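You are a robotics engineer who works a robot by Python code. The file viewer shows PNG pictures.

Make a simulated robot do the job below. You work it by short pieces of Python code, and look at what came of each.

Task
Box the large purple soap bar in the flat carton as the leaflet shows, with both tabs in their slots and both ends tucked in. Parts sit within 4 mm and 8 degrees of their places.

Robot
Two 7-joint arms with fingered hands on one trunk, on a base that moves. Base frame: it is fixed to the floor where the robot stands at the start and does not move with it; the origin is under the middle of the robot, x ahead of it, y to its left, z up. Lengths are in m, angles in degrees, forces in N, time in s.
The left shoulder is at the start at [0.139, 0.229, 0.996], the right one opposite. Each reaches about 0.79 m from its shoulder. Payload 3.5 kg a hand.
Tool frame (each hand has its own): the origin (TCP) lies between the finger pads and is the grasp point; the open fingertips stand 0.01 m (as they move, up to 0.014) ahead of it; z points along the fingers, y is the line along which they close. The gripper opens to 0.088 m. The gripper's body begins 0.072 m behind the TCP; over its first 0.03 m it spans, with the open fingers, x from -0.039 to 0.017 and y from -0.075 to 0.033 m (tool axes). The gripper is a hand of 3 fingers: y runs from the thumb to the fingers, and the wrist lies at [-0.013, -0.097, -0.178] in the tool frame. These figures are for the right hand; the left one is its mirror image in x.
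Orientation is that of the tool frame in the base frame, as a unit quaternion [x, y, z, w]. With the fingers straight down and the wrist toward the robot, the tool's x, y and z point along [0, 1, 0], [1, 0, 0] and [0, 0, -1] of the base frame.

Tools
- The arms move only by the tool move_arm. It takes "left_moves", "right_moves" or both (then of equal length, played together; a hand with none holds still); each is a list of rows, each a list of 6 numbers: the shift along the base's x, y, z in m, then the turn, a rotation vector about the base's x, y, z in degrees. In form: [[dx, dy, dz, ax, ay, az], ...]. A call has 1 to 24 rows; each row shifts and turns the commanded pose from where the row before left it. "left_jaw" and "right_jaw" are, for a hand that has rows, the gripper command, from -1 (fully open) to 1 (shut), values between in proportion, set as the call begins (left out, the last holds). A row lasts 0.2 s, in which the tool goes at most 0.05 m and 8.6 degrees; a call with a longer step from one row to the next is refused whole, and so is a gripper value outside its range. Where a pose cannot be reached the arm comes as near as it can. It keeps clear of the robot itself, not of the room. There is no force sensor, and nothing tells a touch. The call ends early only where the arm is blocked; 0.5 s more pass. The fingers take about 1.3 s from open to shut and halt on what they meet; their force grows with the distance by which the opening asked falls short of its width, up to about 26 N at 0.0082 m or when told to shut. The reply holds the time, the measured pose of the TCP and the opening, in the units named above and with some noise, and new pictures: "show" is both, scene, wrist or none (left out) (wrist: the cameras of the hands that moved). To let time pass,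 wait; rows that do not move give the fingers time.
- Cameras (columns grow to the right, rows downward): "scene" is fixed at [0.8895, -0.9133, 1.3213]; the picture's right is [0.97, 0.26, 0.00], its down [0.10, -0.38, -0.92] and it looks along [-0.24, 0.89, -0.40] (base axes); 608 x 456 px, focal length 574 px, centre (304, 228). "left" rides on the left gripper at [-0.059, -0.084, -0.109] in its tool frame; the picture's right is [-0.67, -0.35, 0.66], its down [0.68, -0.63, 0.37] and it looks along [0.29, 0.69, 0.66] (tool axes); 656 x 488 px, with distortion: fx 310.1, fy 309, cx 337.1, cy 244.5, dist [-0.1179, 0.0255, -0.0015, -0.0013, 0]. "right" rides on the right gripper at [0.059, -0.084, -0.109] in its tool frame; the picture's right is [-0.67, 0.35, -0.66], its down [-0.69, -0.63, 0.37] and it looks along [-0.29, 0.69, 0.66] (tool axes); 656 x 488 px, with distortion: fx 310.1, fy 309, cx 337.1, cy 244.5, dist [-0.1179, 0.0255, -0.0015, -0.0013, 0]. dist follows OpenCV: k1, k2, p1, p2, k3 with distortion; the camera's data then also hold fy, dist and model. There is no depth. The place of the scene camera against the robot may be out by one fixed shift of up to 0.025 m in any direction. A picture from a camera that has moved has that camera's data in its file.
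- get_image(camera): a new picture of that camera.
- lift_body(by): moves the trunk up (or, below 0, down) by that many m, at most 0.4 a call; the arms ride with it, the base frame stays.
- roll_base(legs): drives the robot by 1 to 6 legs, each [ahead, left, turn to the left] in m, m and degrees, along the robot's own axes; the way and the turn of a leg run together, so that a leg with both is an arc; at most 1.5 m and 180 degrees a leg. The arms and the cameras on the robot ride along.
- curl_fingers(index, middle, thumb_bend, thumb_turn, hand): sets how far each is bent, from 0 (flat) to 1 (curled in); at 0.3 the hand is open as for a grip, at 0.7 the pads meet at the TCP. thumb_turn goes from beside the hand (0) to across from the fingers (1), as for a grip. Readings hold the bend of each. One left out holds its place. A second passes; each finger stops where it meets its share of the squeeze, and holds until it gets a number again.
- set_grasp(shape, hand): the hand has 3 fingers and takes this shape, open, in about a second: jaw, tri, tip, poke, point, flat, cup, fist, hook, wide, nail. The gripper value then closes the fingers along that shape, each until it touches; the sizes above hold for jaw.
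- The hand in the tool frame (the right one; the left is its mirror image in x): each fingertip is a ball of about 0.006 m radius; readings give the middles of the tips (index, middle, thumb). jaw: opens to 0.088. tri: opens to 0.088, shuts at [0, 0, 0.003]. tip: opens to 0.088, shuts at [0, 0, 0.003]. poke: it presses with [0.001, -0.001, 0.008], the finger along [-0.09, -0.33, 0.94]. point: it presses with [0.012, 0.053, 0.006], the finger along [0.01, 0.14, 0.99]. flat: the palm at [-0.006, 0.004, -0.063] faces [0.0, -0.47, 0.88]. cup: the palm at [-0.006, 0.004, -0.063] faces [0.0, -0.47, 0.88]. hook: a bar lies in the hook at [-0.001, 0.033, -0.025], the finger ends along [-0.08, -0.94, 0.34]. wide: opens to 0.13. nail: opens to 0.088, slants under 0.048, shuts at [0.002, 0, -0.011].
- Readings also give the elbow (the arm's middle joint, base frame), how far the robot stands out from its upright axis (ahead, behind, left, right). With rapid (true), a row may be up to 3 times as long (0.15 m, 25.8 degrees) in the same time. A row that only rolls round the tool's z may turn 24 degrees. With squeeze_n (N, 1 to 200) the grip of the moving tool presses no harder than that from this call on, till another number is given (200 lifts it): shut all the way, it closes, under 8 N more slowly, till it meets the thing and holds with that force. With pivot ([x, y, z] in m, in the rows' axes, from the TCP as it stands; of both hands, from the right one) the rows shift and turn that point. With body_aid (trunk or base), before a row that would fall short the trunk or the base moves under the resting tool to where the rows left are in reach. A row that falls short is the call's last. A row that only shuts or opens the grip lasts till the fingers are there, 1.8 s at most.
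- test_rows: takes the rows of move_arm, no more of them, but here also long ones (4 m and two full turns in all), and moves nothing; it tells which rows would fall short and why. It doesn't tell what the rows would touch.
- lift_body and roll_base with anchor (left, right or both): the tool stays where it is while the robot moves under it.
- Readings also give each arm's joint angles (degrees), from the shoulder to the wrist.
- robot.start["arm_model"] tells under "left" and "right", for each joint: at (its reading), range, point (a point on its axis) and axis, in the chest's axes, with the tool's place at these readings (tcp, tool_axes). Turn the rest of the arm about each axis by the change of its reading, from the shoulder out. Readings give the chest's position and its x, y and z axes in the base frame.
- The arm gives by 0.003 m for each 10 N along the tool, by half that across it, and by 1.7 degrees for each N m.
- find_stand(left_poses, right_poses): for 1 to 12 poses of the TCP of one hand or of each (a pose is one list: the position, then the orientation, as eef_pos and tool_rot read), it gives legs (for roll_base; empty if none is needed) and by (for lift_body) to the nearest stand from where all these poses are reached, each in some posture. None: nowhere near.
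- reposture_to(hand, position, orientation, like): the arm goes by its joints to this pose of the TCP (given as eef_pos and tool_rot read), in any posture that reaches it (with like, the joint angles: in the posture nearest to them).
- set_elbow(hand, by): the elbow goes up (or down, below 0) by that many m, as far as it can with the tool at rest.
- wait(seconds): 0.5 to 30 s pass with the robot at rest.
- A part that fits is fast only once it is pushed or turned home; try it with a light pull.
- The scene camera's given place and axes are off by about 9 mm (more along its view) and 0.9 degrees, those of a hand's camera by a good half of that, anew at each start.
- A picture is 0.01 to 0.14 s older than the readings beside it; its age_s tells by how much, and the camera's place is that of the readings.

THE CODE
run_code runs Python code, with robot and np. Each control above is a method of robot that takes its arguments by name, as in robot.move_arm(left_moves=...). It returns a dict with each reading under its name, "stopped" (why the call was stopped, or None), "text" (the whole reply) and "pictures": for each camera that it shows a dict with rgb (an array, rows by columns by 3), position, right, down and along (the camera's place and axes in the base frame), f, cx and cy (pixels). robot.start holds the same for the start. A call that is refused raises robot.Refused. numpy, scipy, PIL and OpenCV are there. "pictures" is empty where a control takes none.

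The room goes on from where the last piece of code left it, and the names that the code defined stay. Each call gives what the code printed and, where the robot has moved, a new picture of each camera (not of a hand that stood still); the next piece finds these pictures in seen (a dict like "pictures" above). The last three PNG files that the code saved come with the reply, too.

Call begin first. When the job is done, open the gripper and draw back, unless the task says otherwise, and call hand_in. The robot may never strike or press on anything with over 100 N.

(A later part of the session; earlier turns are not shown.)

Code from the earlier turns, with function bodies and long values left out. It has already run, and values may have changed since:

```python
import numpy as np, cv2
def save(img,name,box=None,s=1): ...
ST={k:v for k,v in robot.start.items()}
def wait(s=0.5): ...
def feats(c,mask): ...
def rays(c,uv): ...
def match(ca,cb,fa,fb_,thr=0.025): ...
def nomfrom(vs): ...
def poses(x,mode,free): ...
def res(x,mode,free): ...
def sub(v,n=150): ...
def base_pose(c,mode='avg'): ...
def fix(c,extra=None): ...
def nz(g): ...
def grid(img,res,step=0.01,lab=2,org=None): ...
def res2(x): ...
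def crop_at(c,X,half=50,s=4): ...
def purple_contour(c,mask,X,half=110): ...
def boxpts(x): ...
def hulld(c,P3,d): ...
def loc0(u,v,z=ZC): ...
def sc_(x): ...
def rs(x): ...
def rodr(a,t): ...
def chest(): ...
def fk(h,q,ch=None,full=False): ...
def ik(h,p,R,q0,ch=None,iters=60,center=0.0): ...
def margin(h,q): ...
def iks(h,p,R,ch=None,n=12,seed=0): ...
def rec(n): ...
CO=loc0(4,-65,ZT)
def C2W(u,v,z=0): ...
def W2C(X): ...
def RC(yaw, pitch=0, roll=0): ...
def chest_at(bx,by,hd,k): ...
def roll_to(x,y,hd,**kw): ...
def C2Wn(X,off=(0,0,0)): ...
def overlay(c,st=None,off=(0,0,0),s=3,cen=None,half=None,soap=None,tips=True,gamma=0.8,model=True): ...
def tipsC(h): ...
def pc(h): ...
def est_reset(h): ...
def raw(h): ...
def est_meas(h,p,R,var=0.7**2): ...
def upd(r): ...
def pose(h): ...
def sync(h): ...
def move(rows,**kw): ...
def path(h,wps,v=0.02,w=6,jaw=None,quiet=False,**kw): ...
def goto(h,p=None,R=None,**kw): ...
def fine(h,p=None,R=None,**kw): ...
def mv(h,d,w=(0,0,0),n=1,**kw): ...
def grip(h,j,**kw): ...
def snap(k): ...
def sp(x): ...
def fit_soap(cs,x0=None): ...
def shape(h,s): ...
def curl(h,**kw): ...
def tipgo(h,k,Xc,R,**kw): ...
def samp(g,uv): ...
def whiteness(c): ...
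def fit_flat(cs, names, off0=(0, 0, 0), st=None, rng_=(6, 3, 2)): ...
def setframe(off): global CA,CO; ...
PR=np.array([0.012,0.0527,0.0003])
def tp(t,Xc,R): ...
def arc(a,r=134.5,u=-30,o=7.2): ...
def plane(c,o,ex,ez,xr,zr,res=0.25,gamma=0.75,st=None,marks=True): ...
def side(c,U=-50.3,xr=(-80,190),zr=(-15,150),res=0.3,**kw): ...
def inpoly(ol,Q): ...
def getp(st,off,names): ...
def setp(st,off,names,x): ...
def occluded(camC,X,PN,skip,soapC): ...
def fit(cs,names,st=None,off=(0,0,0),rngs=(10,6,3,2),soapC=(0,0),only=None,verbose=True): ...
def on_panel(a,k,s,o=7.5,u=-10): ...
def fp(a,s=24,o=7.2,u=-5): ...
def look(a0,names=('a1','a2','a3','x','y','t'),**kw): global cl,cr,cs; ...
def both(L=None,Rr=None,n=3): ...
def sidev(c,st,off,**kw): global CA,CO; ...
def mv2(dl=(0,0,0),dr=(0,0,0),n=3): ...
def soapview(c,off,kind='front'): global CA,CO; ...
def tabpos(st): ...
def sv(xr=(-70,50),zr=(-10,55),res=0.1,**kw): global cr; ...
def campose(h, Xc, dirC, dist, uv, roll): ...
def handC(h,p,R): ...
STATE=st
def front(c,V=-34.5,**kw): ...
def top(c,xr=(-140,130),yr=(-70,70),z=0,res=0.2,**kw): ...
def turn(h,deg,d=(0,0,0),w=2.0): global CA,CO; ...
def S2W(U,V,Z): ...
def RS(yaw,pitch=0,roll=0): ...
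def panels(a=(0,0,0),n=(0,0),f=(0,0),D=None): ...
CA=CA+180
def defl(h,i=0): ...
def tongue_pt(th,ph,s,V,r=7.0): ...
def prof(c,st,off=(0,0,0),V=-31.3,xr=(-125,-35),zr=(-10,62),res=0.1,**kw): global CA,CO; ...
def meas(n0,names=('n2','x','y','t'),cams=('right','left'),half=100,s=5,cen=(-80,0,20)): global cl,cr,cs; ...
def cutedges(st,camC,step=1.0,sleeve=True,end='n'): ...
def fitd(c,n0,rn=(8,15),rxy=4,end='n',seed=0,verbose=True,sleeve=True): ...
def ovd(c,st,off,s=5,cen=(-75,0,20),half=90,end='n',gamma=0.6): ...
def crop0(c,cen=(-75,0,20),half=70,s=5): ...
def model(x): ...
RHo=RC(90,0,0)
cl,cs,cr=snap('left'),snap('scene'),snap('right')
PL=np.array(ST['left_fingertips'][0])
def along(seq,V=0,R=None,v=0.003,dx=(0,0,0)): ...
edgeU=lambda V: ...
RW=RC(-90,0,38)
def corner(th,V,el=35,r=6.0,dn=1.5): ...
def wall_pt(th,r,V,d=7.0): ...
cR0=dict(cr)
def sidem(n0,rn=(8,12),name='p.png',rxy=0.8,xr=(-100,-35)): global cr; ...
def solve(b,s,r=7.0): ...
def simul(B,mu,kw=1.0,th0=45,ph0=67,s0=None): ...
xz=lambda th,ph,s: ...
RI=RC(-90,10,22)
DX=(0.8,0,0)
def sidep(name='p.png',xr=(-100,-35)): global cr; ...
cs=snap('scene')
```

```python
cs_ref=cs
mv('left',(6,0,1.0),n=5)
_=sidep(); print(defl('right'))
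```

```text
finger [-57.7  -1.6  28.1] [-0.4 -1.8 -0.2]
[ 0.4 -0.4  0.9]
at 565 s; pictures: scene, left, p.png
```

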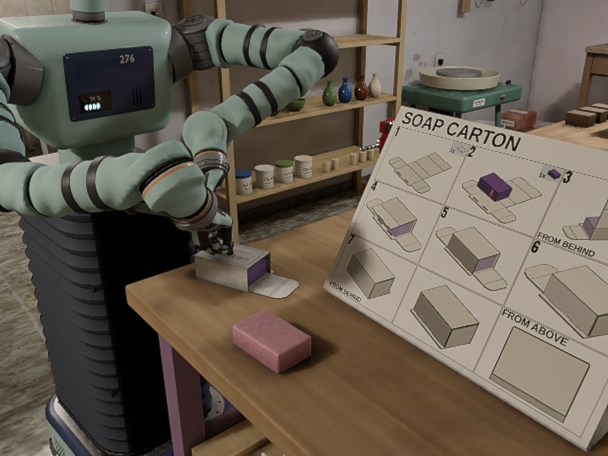

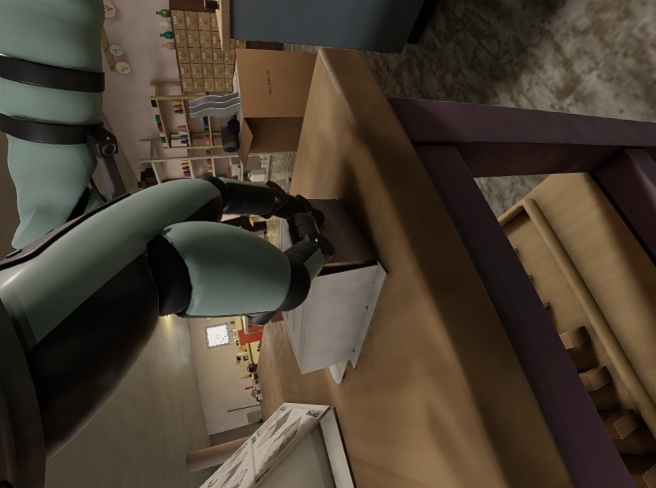

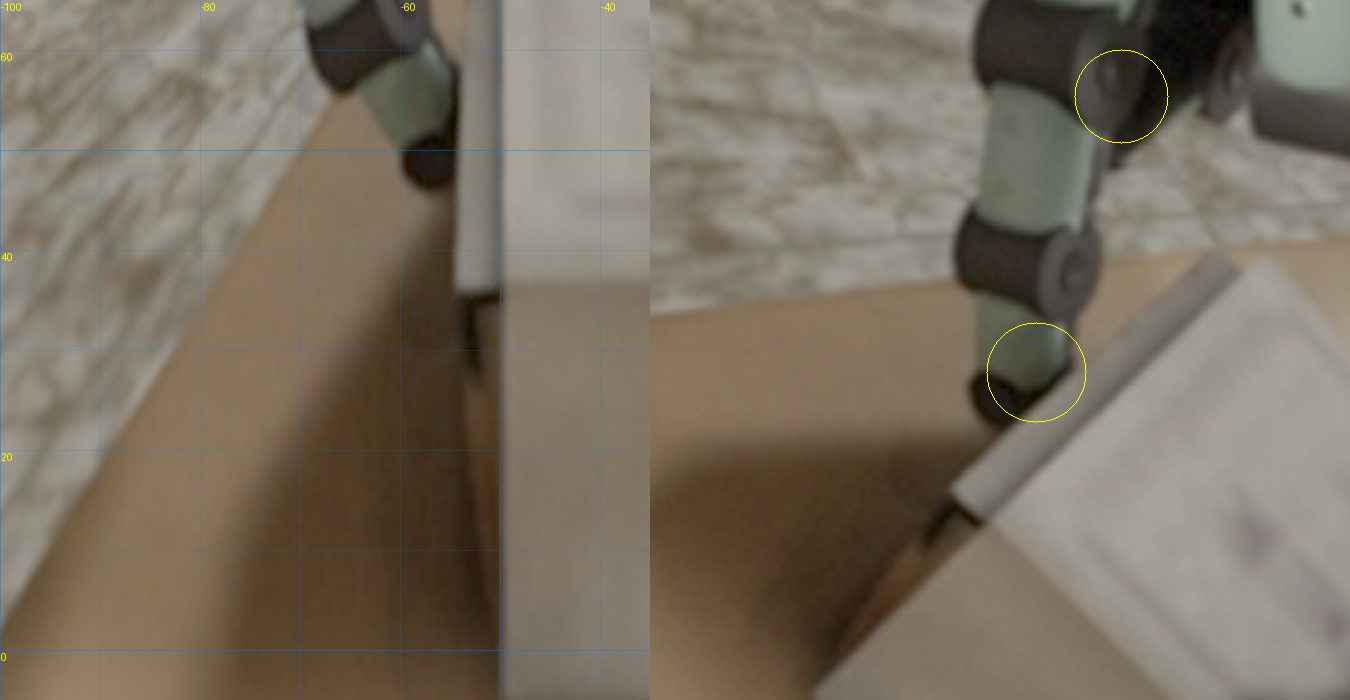

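```python
mv('left',(3.5,0,0.2),n=4); wait(0.5)
_=sidep('p0.png'); print(defl('right'))
mv('left',(-14,0,0),n=7); wait(1.0)
_=sidep()
cs=snap('scene'); save(np.hstack([overlay(c,s=8,cen=C2W(45,0,20),half=35,model=False,tips=False) for c in(cs_ref,cs)]),'s.png')
```

```text
finger [-54.6  -1.3  28.4] [-0.4 -1.8 -0.2]
[ 0.4 -0.4  0.9]
finger [-67.8   0.1  27.9] [-0.3 -0.3 -0.7]
at 569 s; pictures: scene, left, p0.png, p.png, s.png
```

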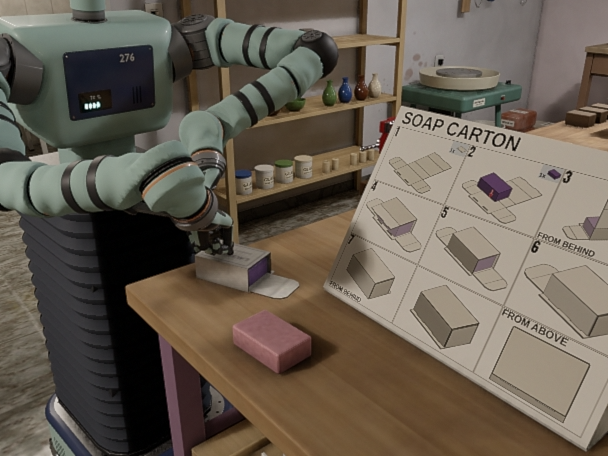

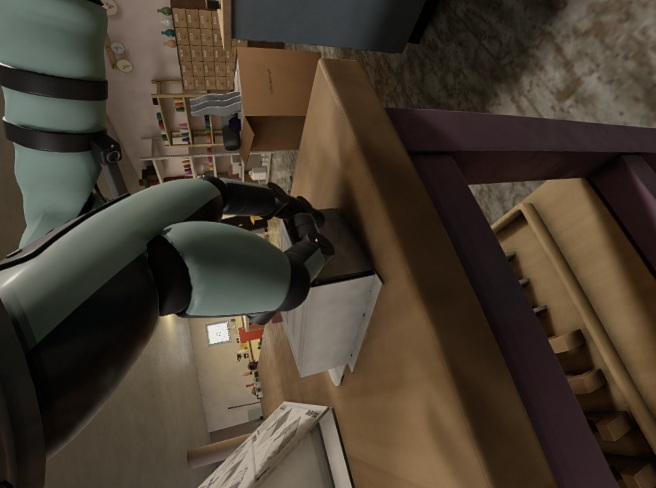

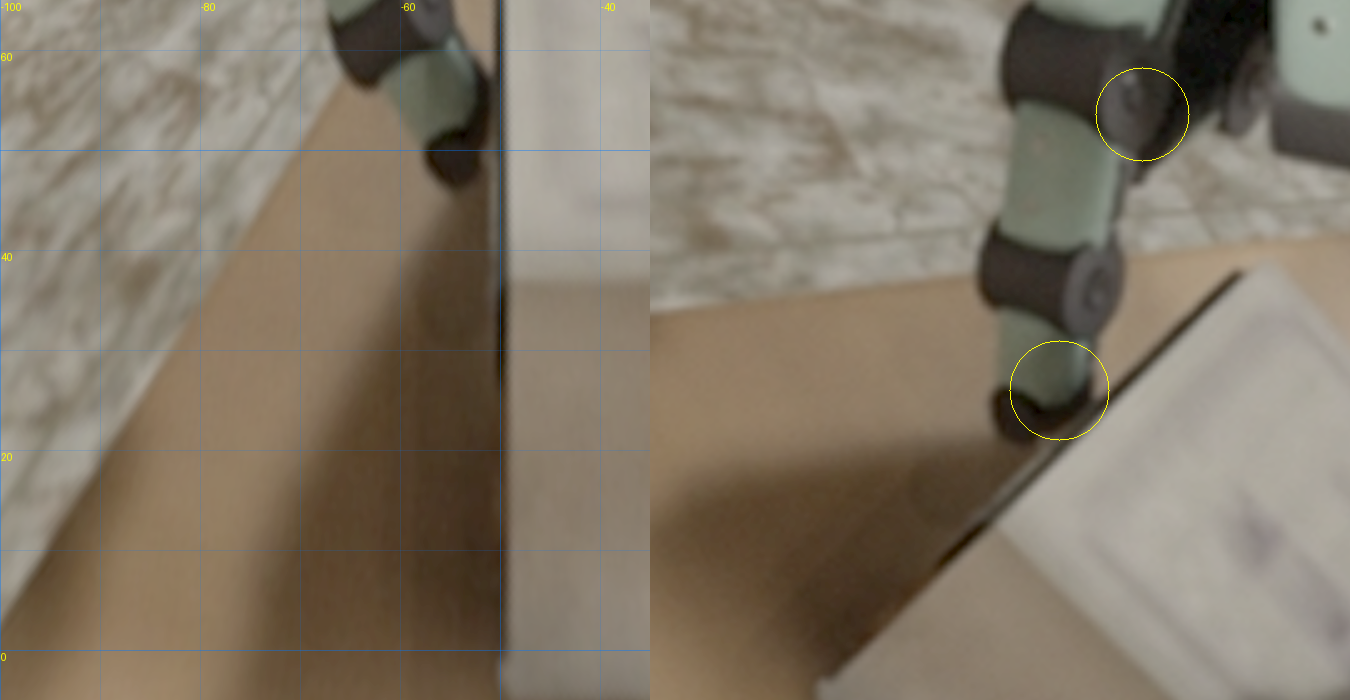

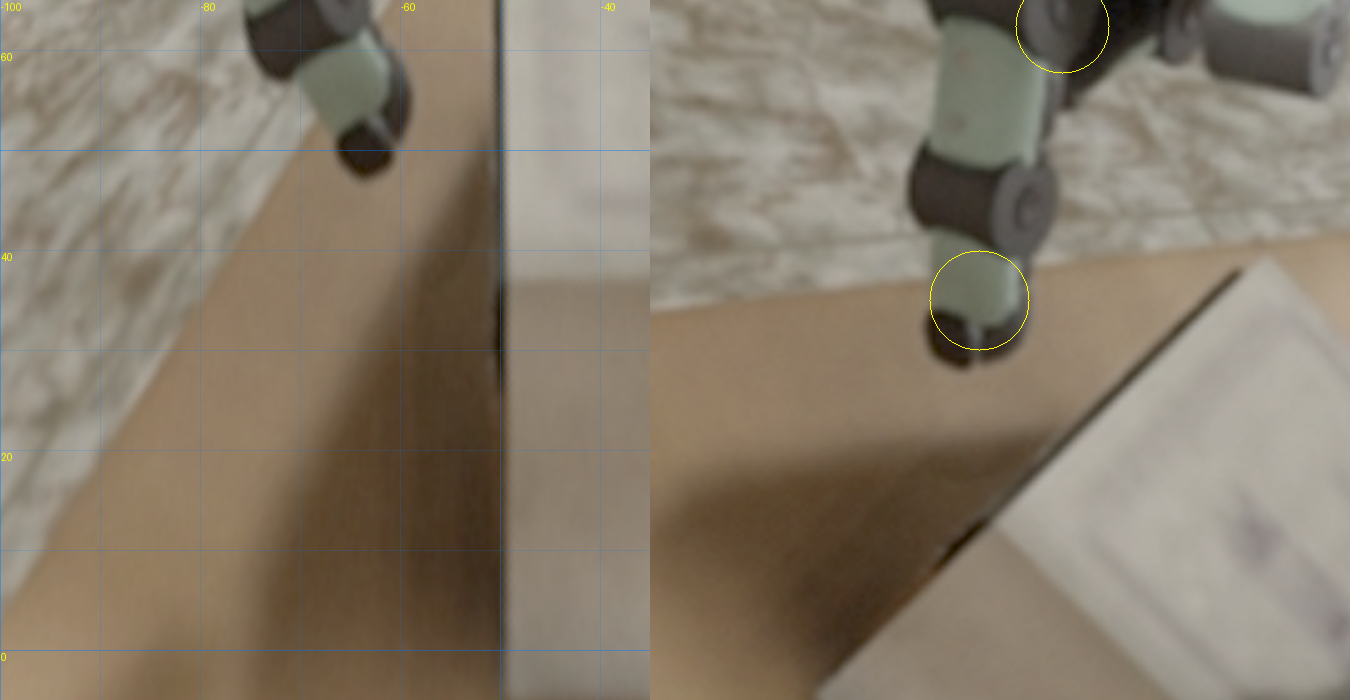

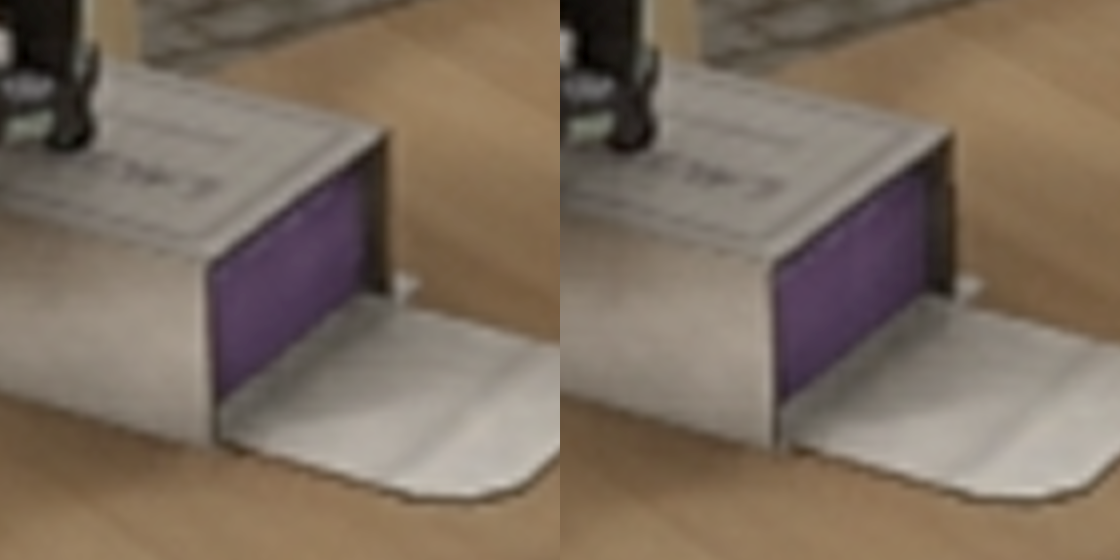

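```python
mv('left',(10,0,0),n=4); mv('left',(5.6,0,0),n=5); wait(0.5)
a=sidep('p0.png'); print(defl('right'),W2C(raw('left')[0]).round(1),pc('left'))
mv('left',(-15,0,0),n=7); wait(1.0)
_=sidep()
```

```text
finger [-53.2  -1.2  28. ] [-1.1 -1.3 -1.1]
[ 0.9 -0.6  0.2] [-44.4  50.8  36.1] [-43.1  51.6  36.3]
finger [-66.   -0.9  29.1] [ 0.6 -1.4 -0. ]
at 575 s; pictures: scene, right, p0.png, p.png
```

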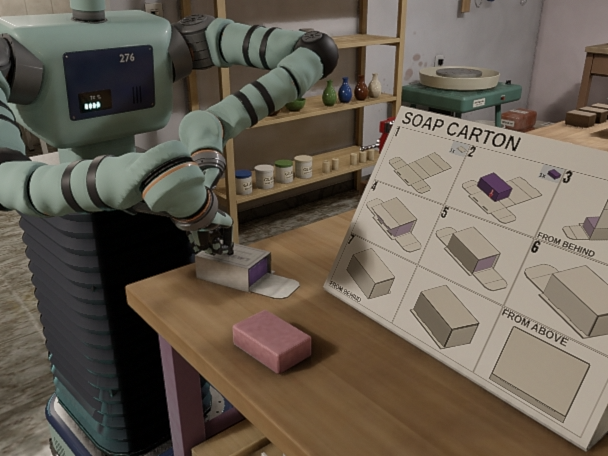

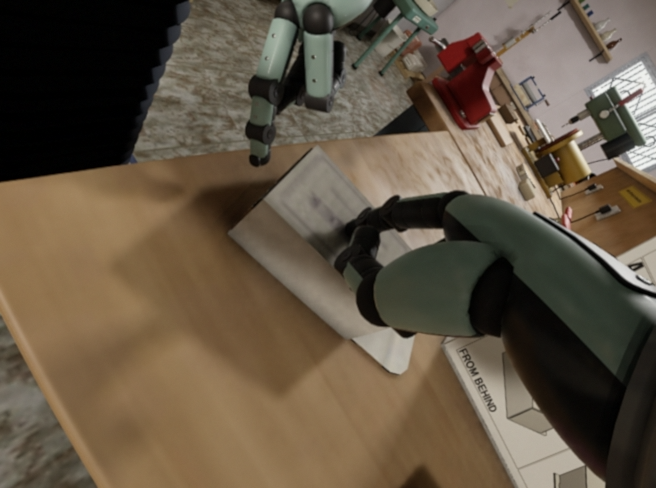

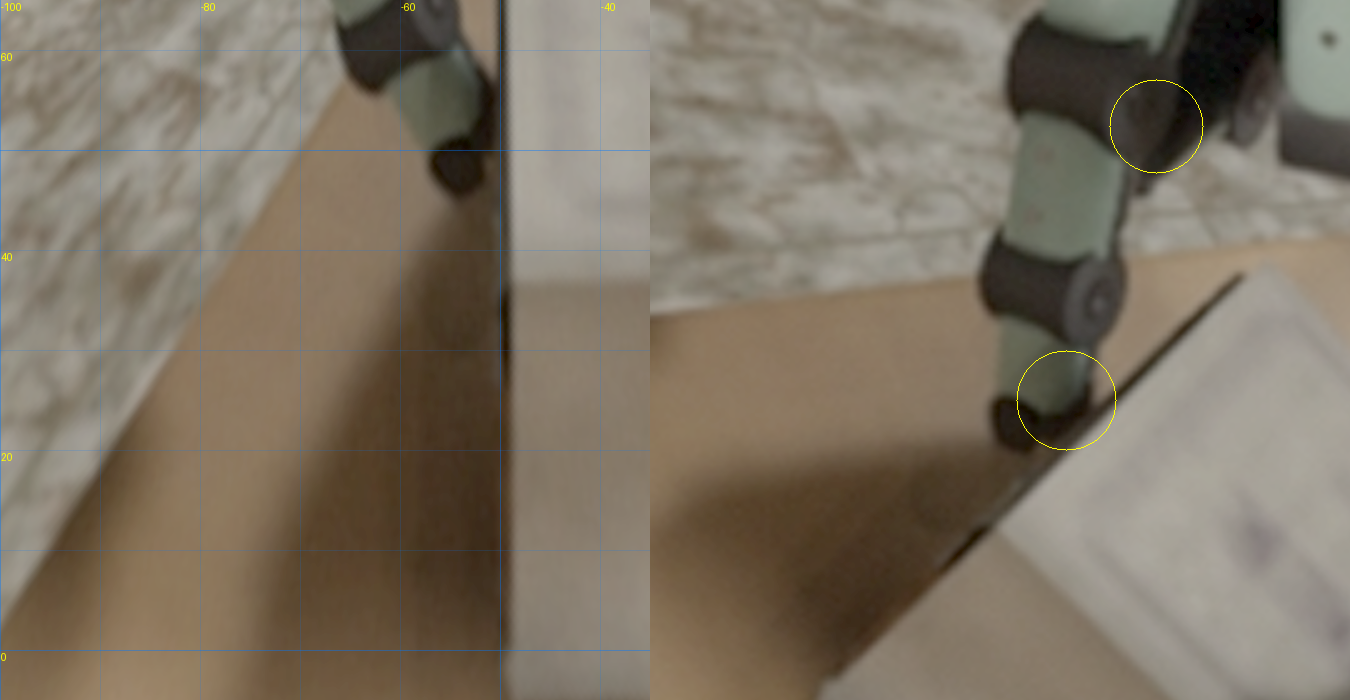

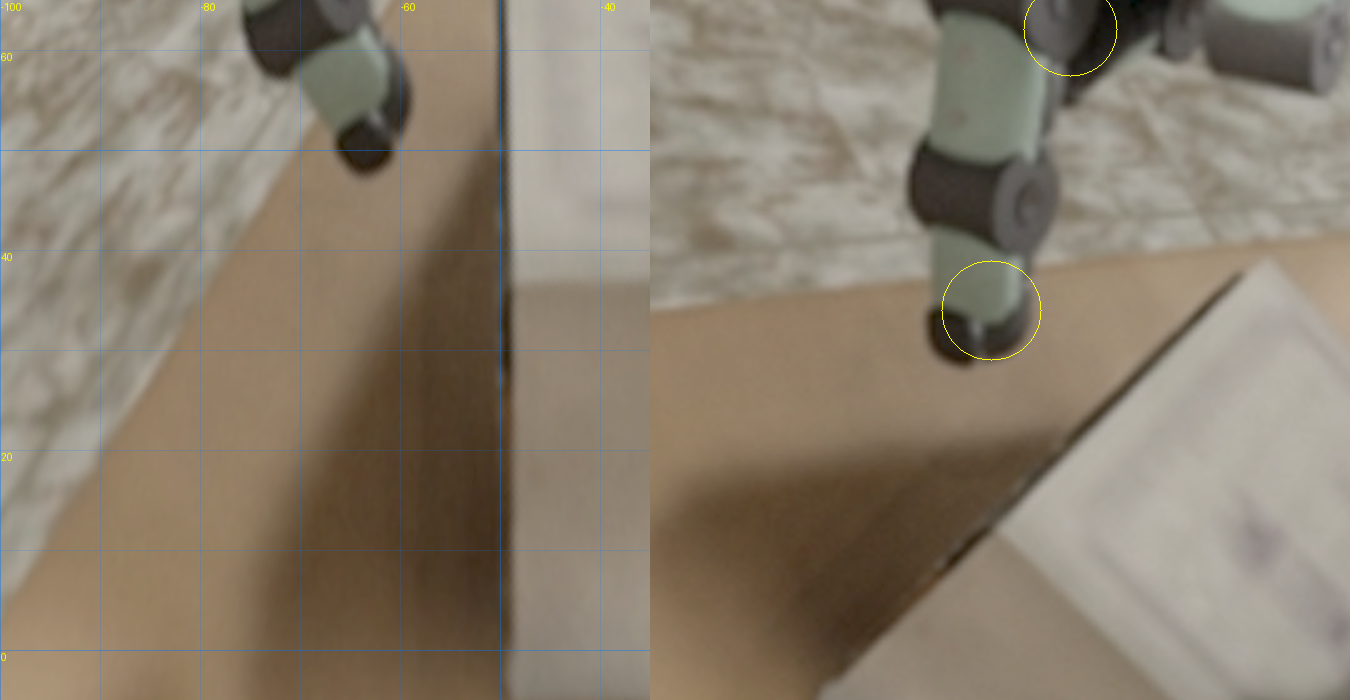

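```python
STATE['n']=[90,90]
mv('right',(0,0,10),n=4)
path('left',[tp(PL,(-90,20,50),RW),tp(PL,(-90,75,85),RC(-75,0,10))],v=0.012,w=4)
goto('right',*tp(PR,(0,-30,100),RHo),v=0.012)
cl=snap('left'); save(overlay(cl,s=4,cen=C2W(-20,0,20),half=110,model=False,gamma=0.65),'l0.png')
goto('left',C2W(15,205,115),RC(-80,0),v=0.02)
goto('right',C2W(0,-20,100),RC(90),v=0.015)
shape('right','jaw'); grip('right',-1,squeeze_n=4)
fine('right',C2W(0,0,70),RC(90),v=0.012,w=4)
st,off=look([90,90,90],names=('x','y','t','a1'))
save(overlay(cr,off=off,s=2),'r.png')
```

```text
left C [-92.3 127.3  86.4] raw [-92.1 127.2  86.2] err [ 0.3 -0.5 -0.8] [ 0.2 -0.2  0.2] w 0.0801
right C [ 12.4 -83.2  99.9] raw [ 12.9 -84.1  99.2] err [ 0.1 -0.6 -0.4] [-0.1 -0.   0.1] w 0.0806
left C [ 15.7 206.2 115.2] raw [ 15.9 206.5 115.3] err [0.9 1.  0.2] [-0.4  0.2 -0.1] w 0.0801
right C [ -0.7 -20.7  99.3] raw [ -1.5 -21.6  98.5] err [-0.9 -0.5 -0.7] [-0.2 -0.   0. ] w 0.0806
right C [-0.1  0.1 70. ] raw [-0.6  0.5 70.1] err [-0.1  0.2  0. ] [0.  0.1 0. ] w 0.0854
{'x': (1.7, 0.1), 'y': (0.6, 0.2), 't': (0.0, 0.1), 'a1': (90.3, 0.5)} n 428 res 0.45
at 588 s; pictures: scene, right, left, l0.png, r.png
```

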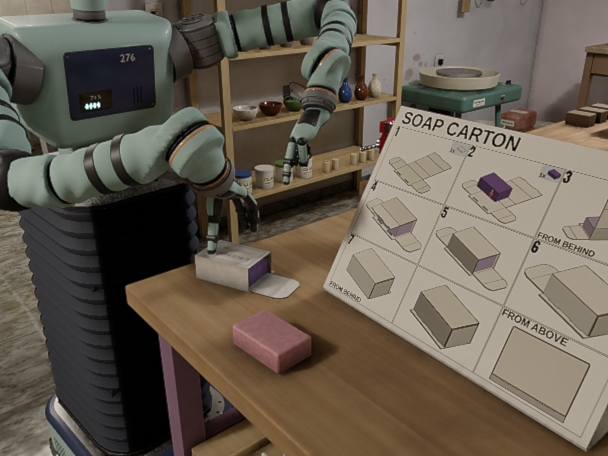

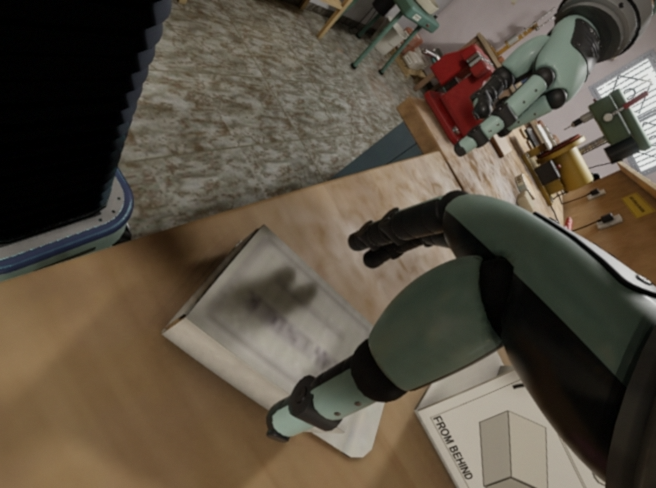

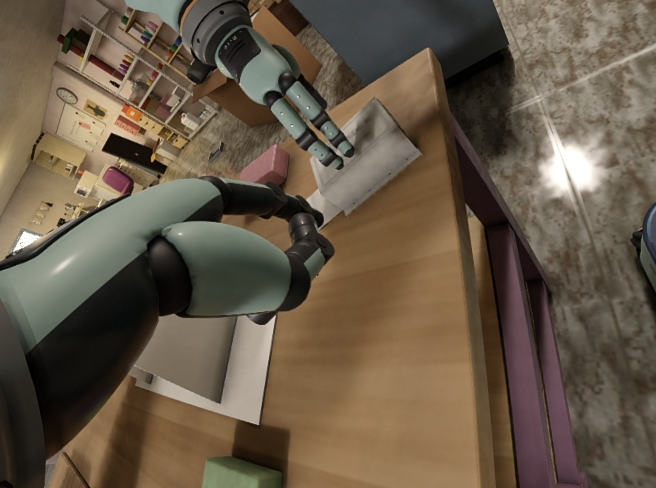

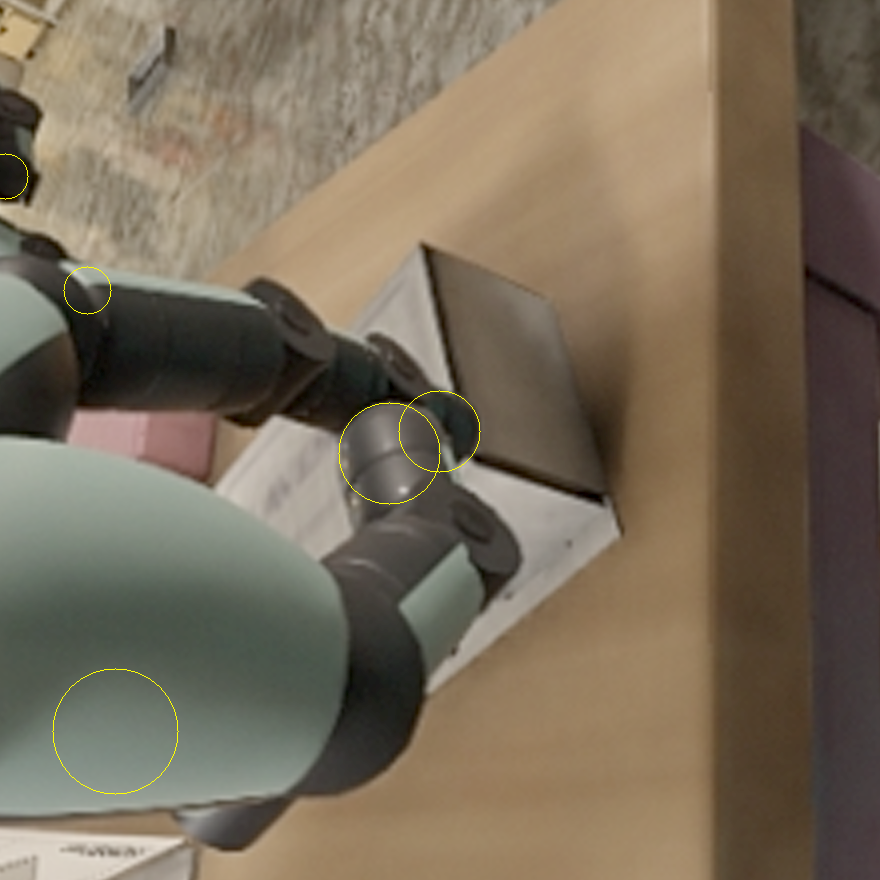

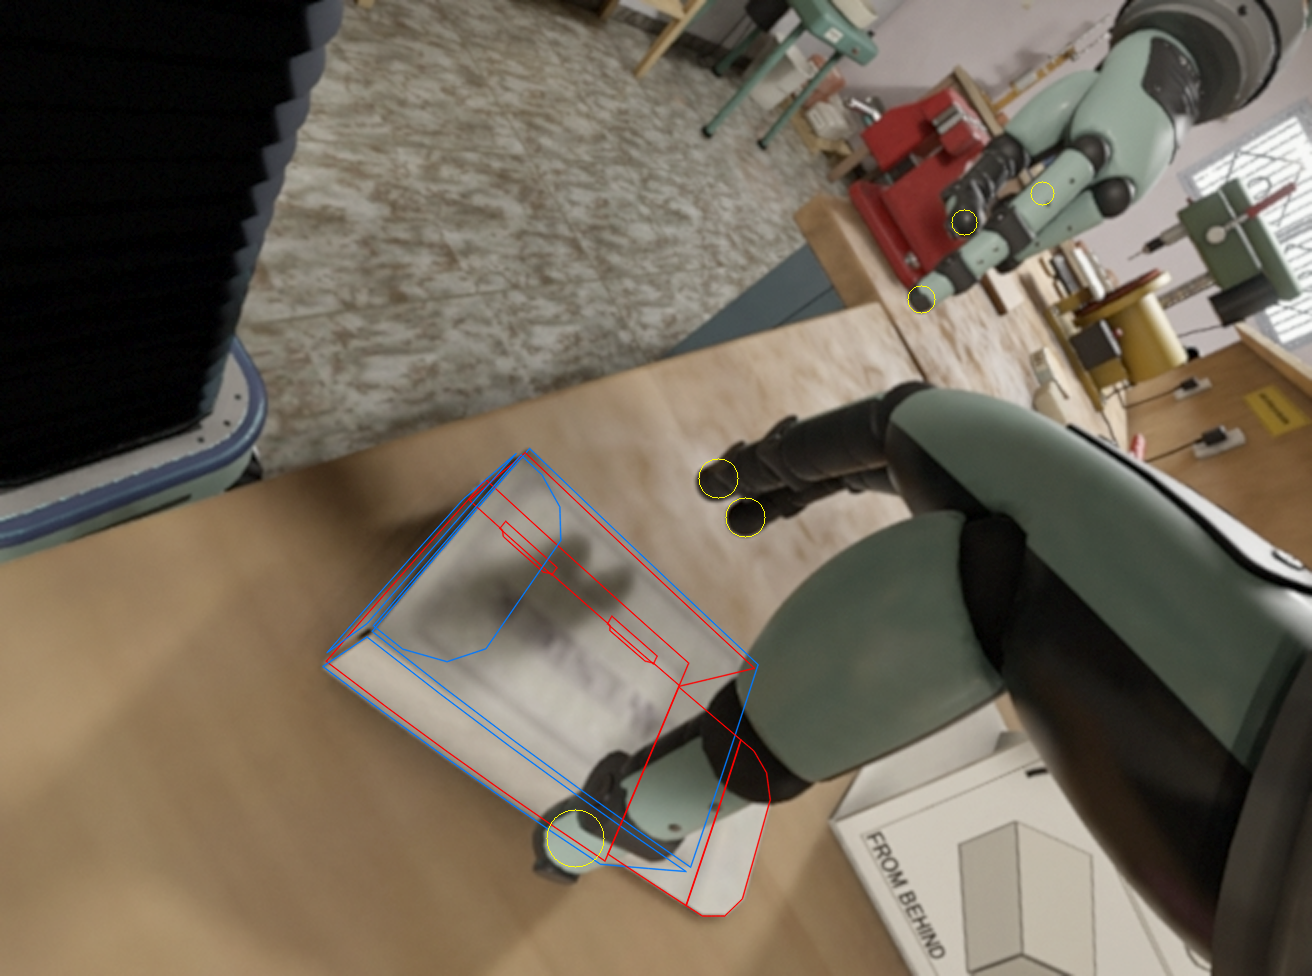

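```python
CO0=C2W(0,1,0); CA0=CA
setframe(off)
goto('right',C2W(0,0.3,30),RC(90),v=0.008)
r=grip('right',-0.40,squeeze_n=4); wait(1.5); print(ST['right_width'])
turn('right',-54)
cs=snap('scene'); st,off=fit([cs],['x','y'],STATE)
keep=(CO.copy(),CA); setframe(off); save(plane(cs,(45,0,0),(0,1,0),(0,0,1),(-50,50),(-15,50),0.12,marks=False),'end.png'); CO,CA=keep
turn('right',-56)
st,off=look([90,90,90],names=('x','y','t','a1'))
save(overlay(cr,off=off,s=1.5),'r.png'); save(overlay(cs,off=off,s=5,cen=C2W(0,0,40),half=80),'s.png')
```

```text
right C [ 0.5  0.3 29.5] raw [ 1.5  0.4 28.6] err [ 0.5 -0.1 -0.5] [ 0.   0.1 -0. ] w 0.0854
0.0633
right [-0.1  0.5 29.3] 0.0649 [ 51.  27. -32.  94.  77. -90.  23.]
{'x': (-0.4, 0.6), 'y': (0.2, 0.3)} n 165 res 0.39
right [ 0.2  0.1 29.3] 0.0634 [  48.   14.  -33.  100.   50. -121.   91.]
{'x': (0.4, 0.1), 'y': (-0.9, 0.1), 't': (1.1, 0.1), 'a1': (91.4, 0.4)} n 409 res 0.45
at 605 s; pictures: scene, right, end.png, r.png, s.png
```

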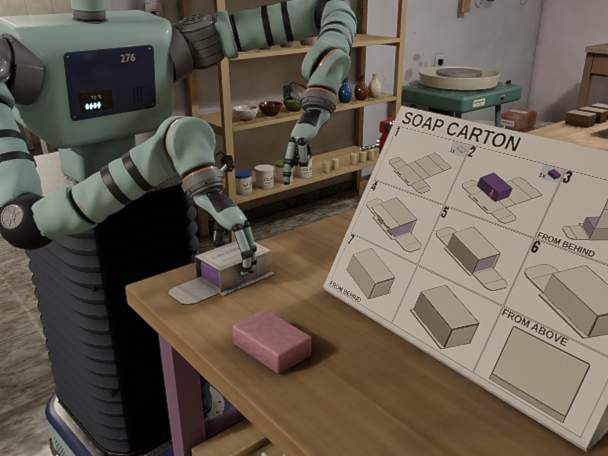

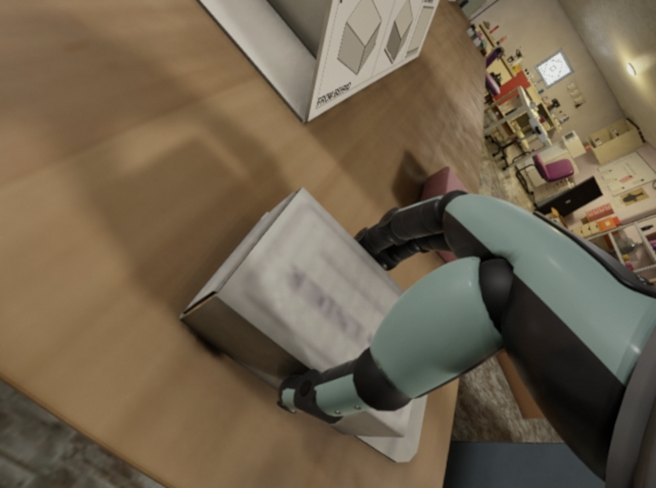

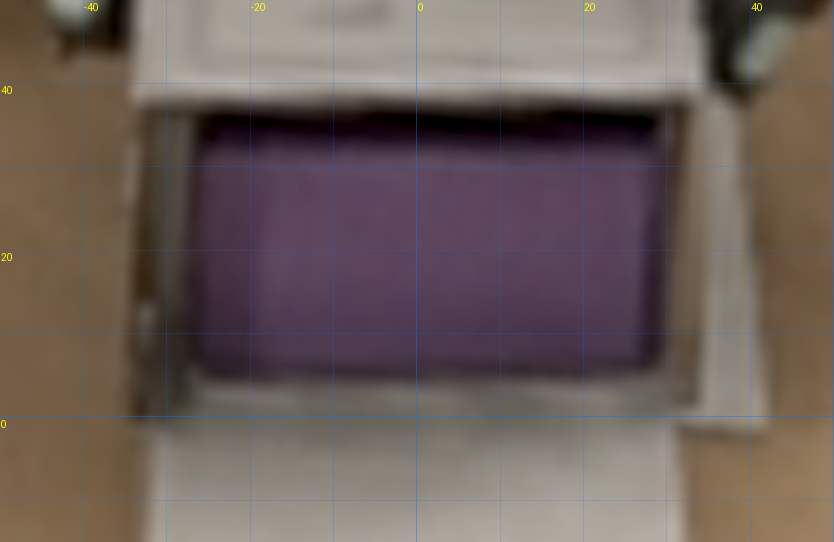

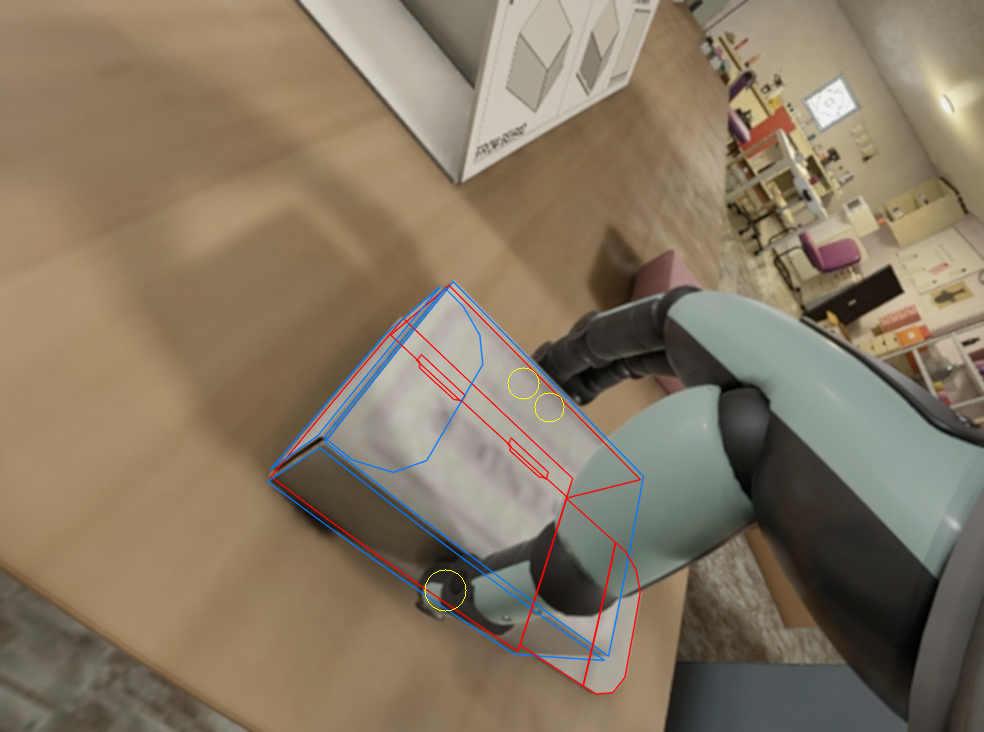

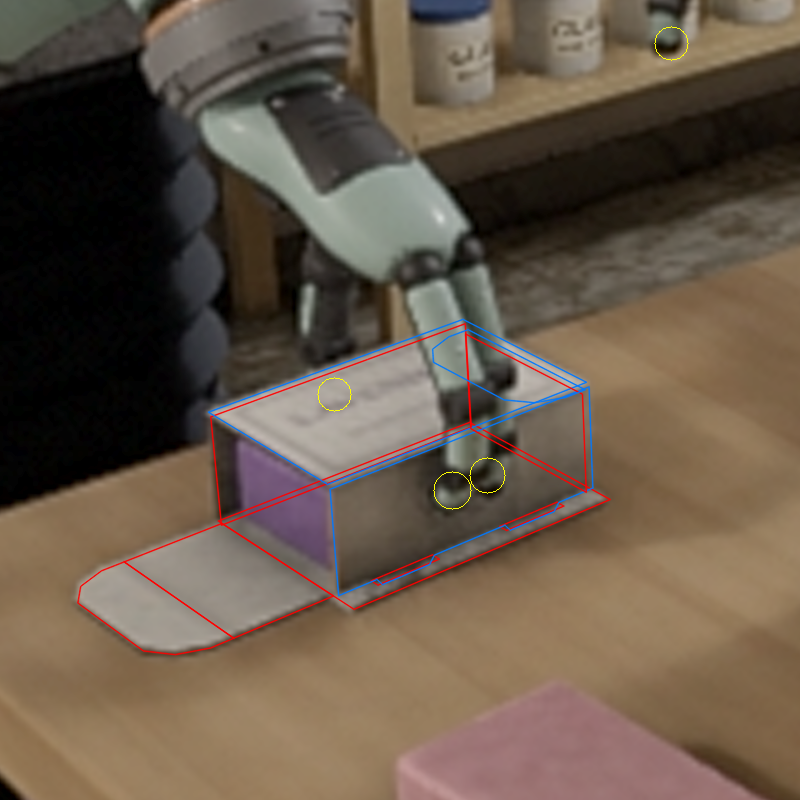

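```python
setframe(off)
grip('right',-1); wait(0.5)
p,R=pose('right'); goto('right',p+[0,0,0.07],R,v=0.012)
path('right',[(S2W(-5,-70,115),RS(30)),(S2W(0,-150,115),RS(80))],v=0.02,w=6)
print(np.round(ST['right_joint angles']))
shape('left','jaw'); grip('left',-1,squeeze_n=4)
path('left',[(S2W(0,90,110),RS(-55)),(C2W(0,0,80),RC(90))],v=0.02,w=5)
fine('left',C2W(0,0,70),RC(90))
print(np.round(ST['left_joint angles']))
st,off=look([90,90,90],names=('x','y','t','a1'))
save(overlay(cl,off=off,s=1.5),'l.png')
```

```text
right C [-0.9  1.6 99.4] raw [-1.5  2.  99.3] err [ 0.7  0.3 -0.1] [0.1 0.  0.1] w 0.0873
right C [140.3  47.5 113.9] raw [140.2  47.5 113.8] err [ 0.6  1.3 -1.1] [ 0.6 -0.  -0.1] w 0.0873
[  65.   32.  -12.   62.  128. -133.  -20.]
left C [ 1.2  0.9 80.5] raw [ 1.2  1.  80.5] err [ 0.2 -1.5  0.5] [0.3 0.3 0.3] w 0.0815
left C [ 0.2  0.2 69.7] raw [ 0.6  0.8 68.9] err [ 0.1 -0.3 -0.3] [ 0.1 -0.1 -0. ] w 0.0815
[ 110.   25. -102.   91.   83.  -74.  120.]
{'x': (-0.5, 0.1), 'y': (-1.0, 0.3), 't': (0.1, 0.3), 'a1': (91.3, 0.4)} n 433 res 0.34
at 621 s; pictures: scene, right, left, l.png
```

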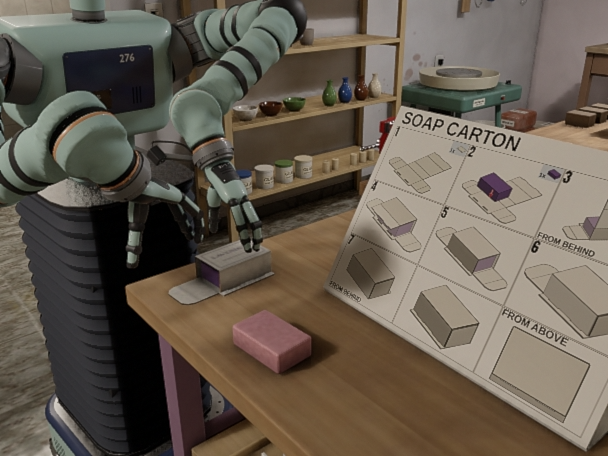

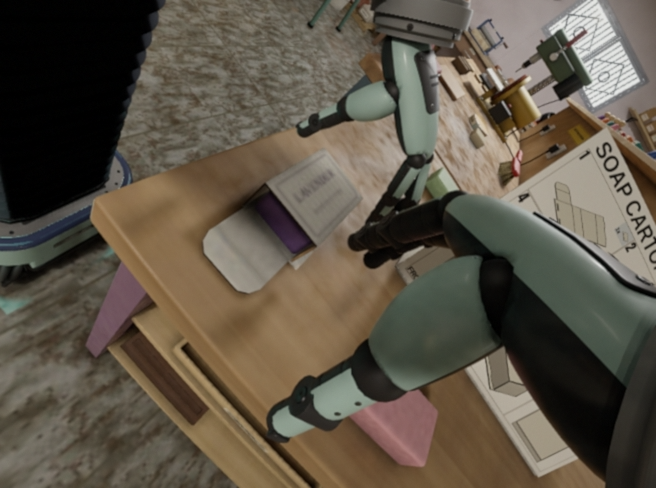

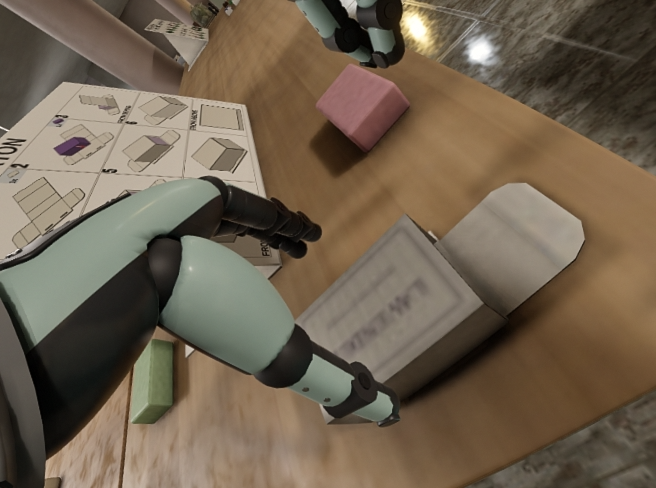

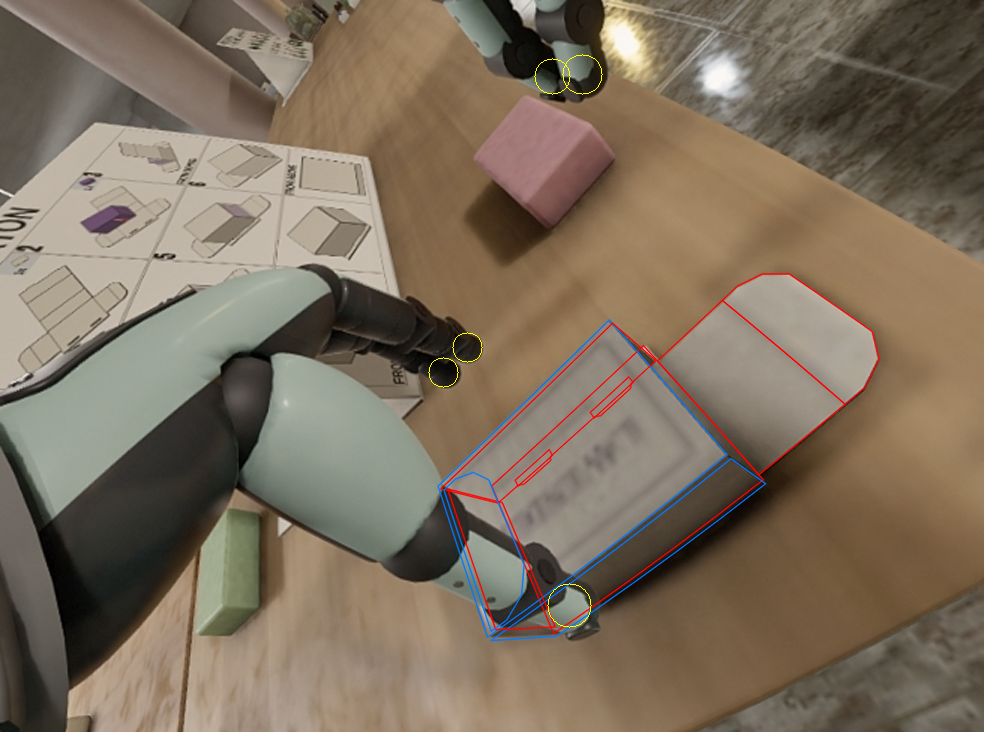

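```python
setframe(off)
goto('left',C2W(0,0.3,30),RC(90),v=0.008)
r=grip('left',-0.40,squeeze_n=4); wait(2.0); print(ST['left_width'])
d=S2W(-2,0,0)-CO; d[2]=0
turn('left',(CA0-180)-CA,d)
FLIP=False; CA=CA+180; STATE['n']=[0,0]; STATE['f']=[90,90]
st,off=look([90,90,90],names=('x','y','t','a1')); setframe(off)
print(CO,CA,W2C(CO0).round(1))
e0,e1=W2C(np.array([0.4135,-0.228,.86])),W2C(np.array([0.766,0.270,.86])); print([round(edgeU(v),1) for v in(0,15,24,31)])
save(overlay(cl,s=1.5),'l.png'); save(overlay(cr,s=1.5),'r.png')
```

```text
left C [-0.4 -0.6 30.1] raw [-1.2 -2.4 30.4] err [-0.5  0.8  0.1] [-0.1 -0.1  0.1] w 0.0815
0.0646
left [ 2.8 -0.1 30.7] 0.0642 [ 93.  33. -92.  80. 112. -39.  -3.]
{'x': (-3.7, 0.1), 'y': (-0.2, 0.1), 't': (0.1, 0.1), 'a1': (88.8, 0.4)} n 424 res 0.29
[ 0.5607 -0.1532  0.86  ] -13.470079357990997 [5.7 0.2 0. ]
[np.float64(-82.9), np.float64(-76.9), np.float64(-73.3), np.float64(-70.5)]
at 636 s; pictures: scene, left, l.png, r.png
```

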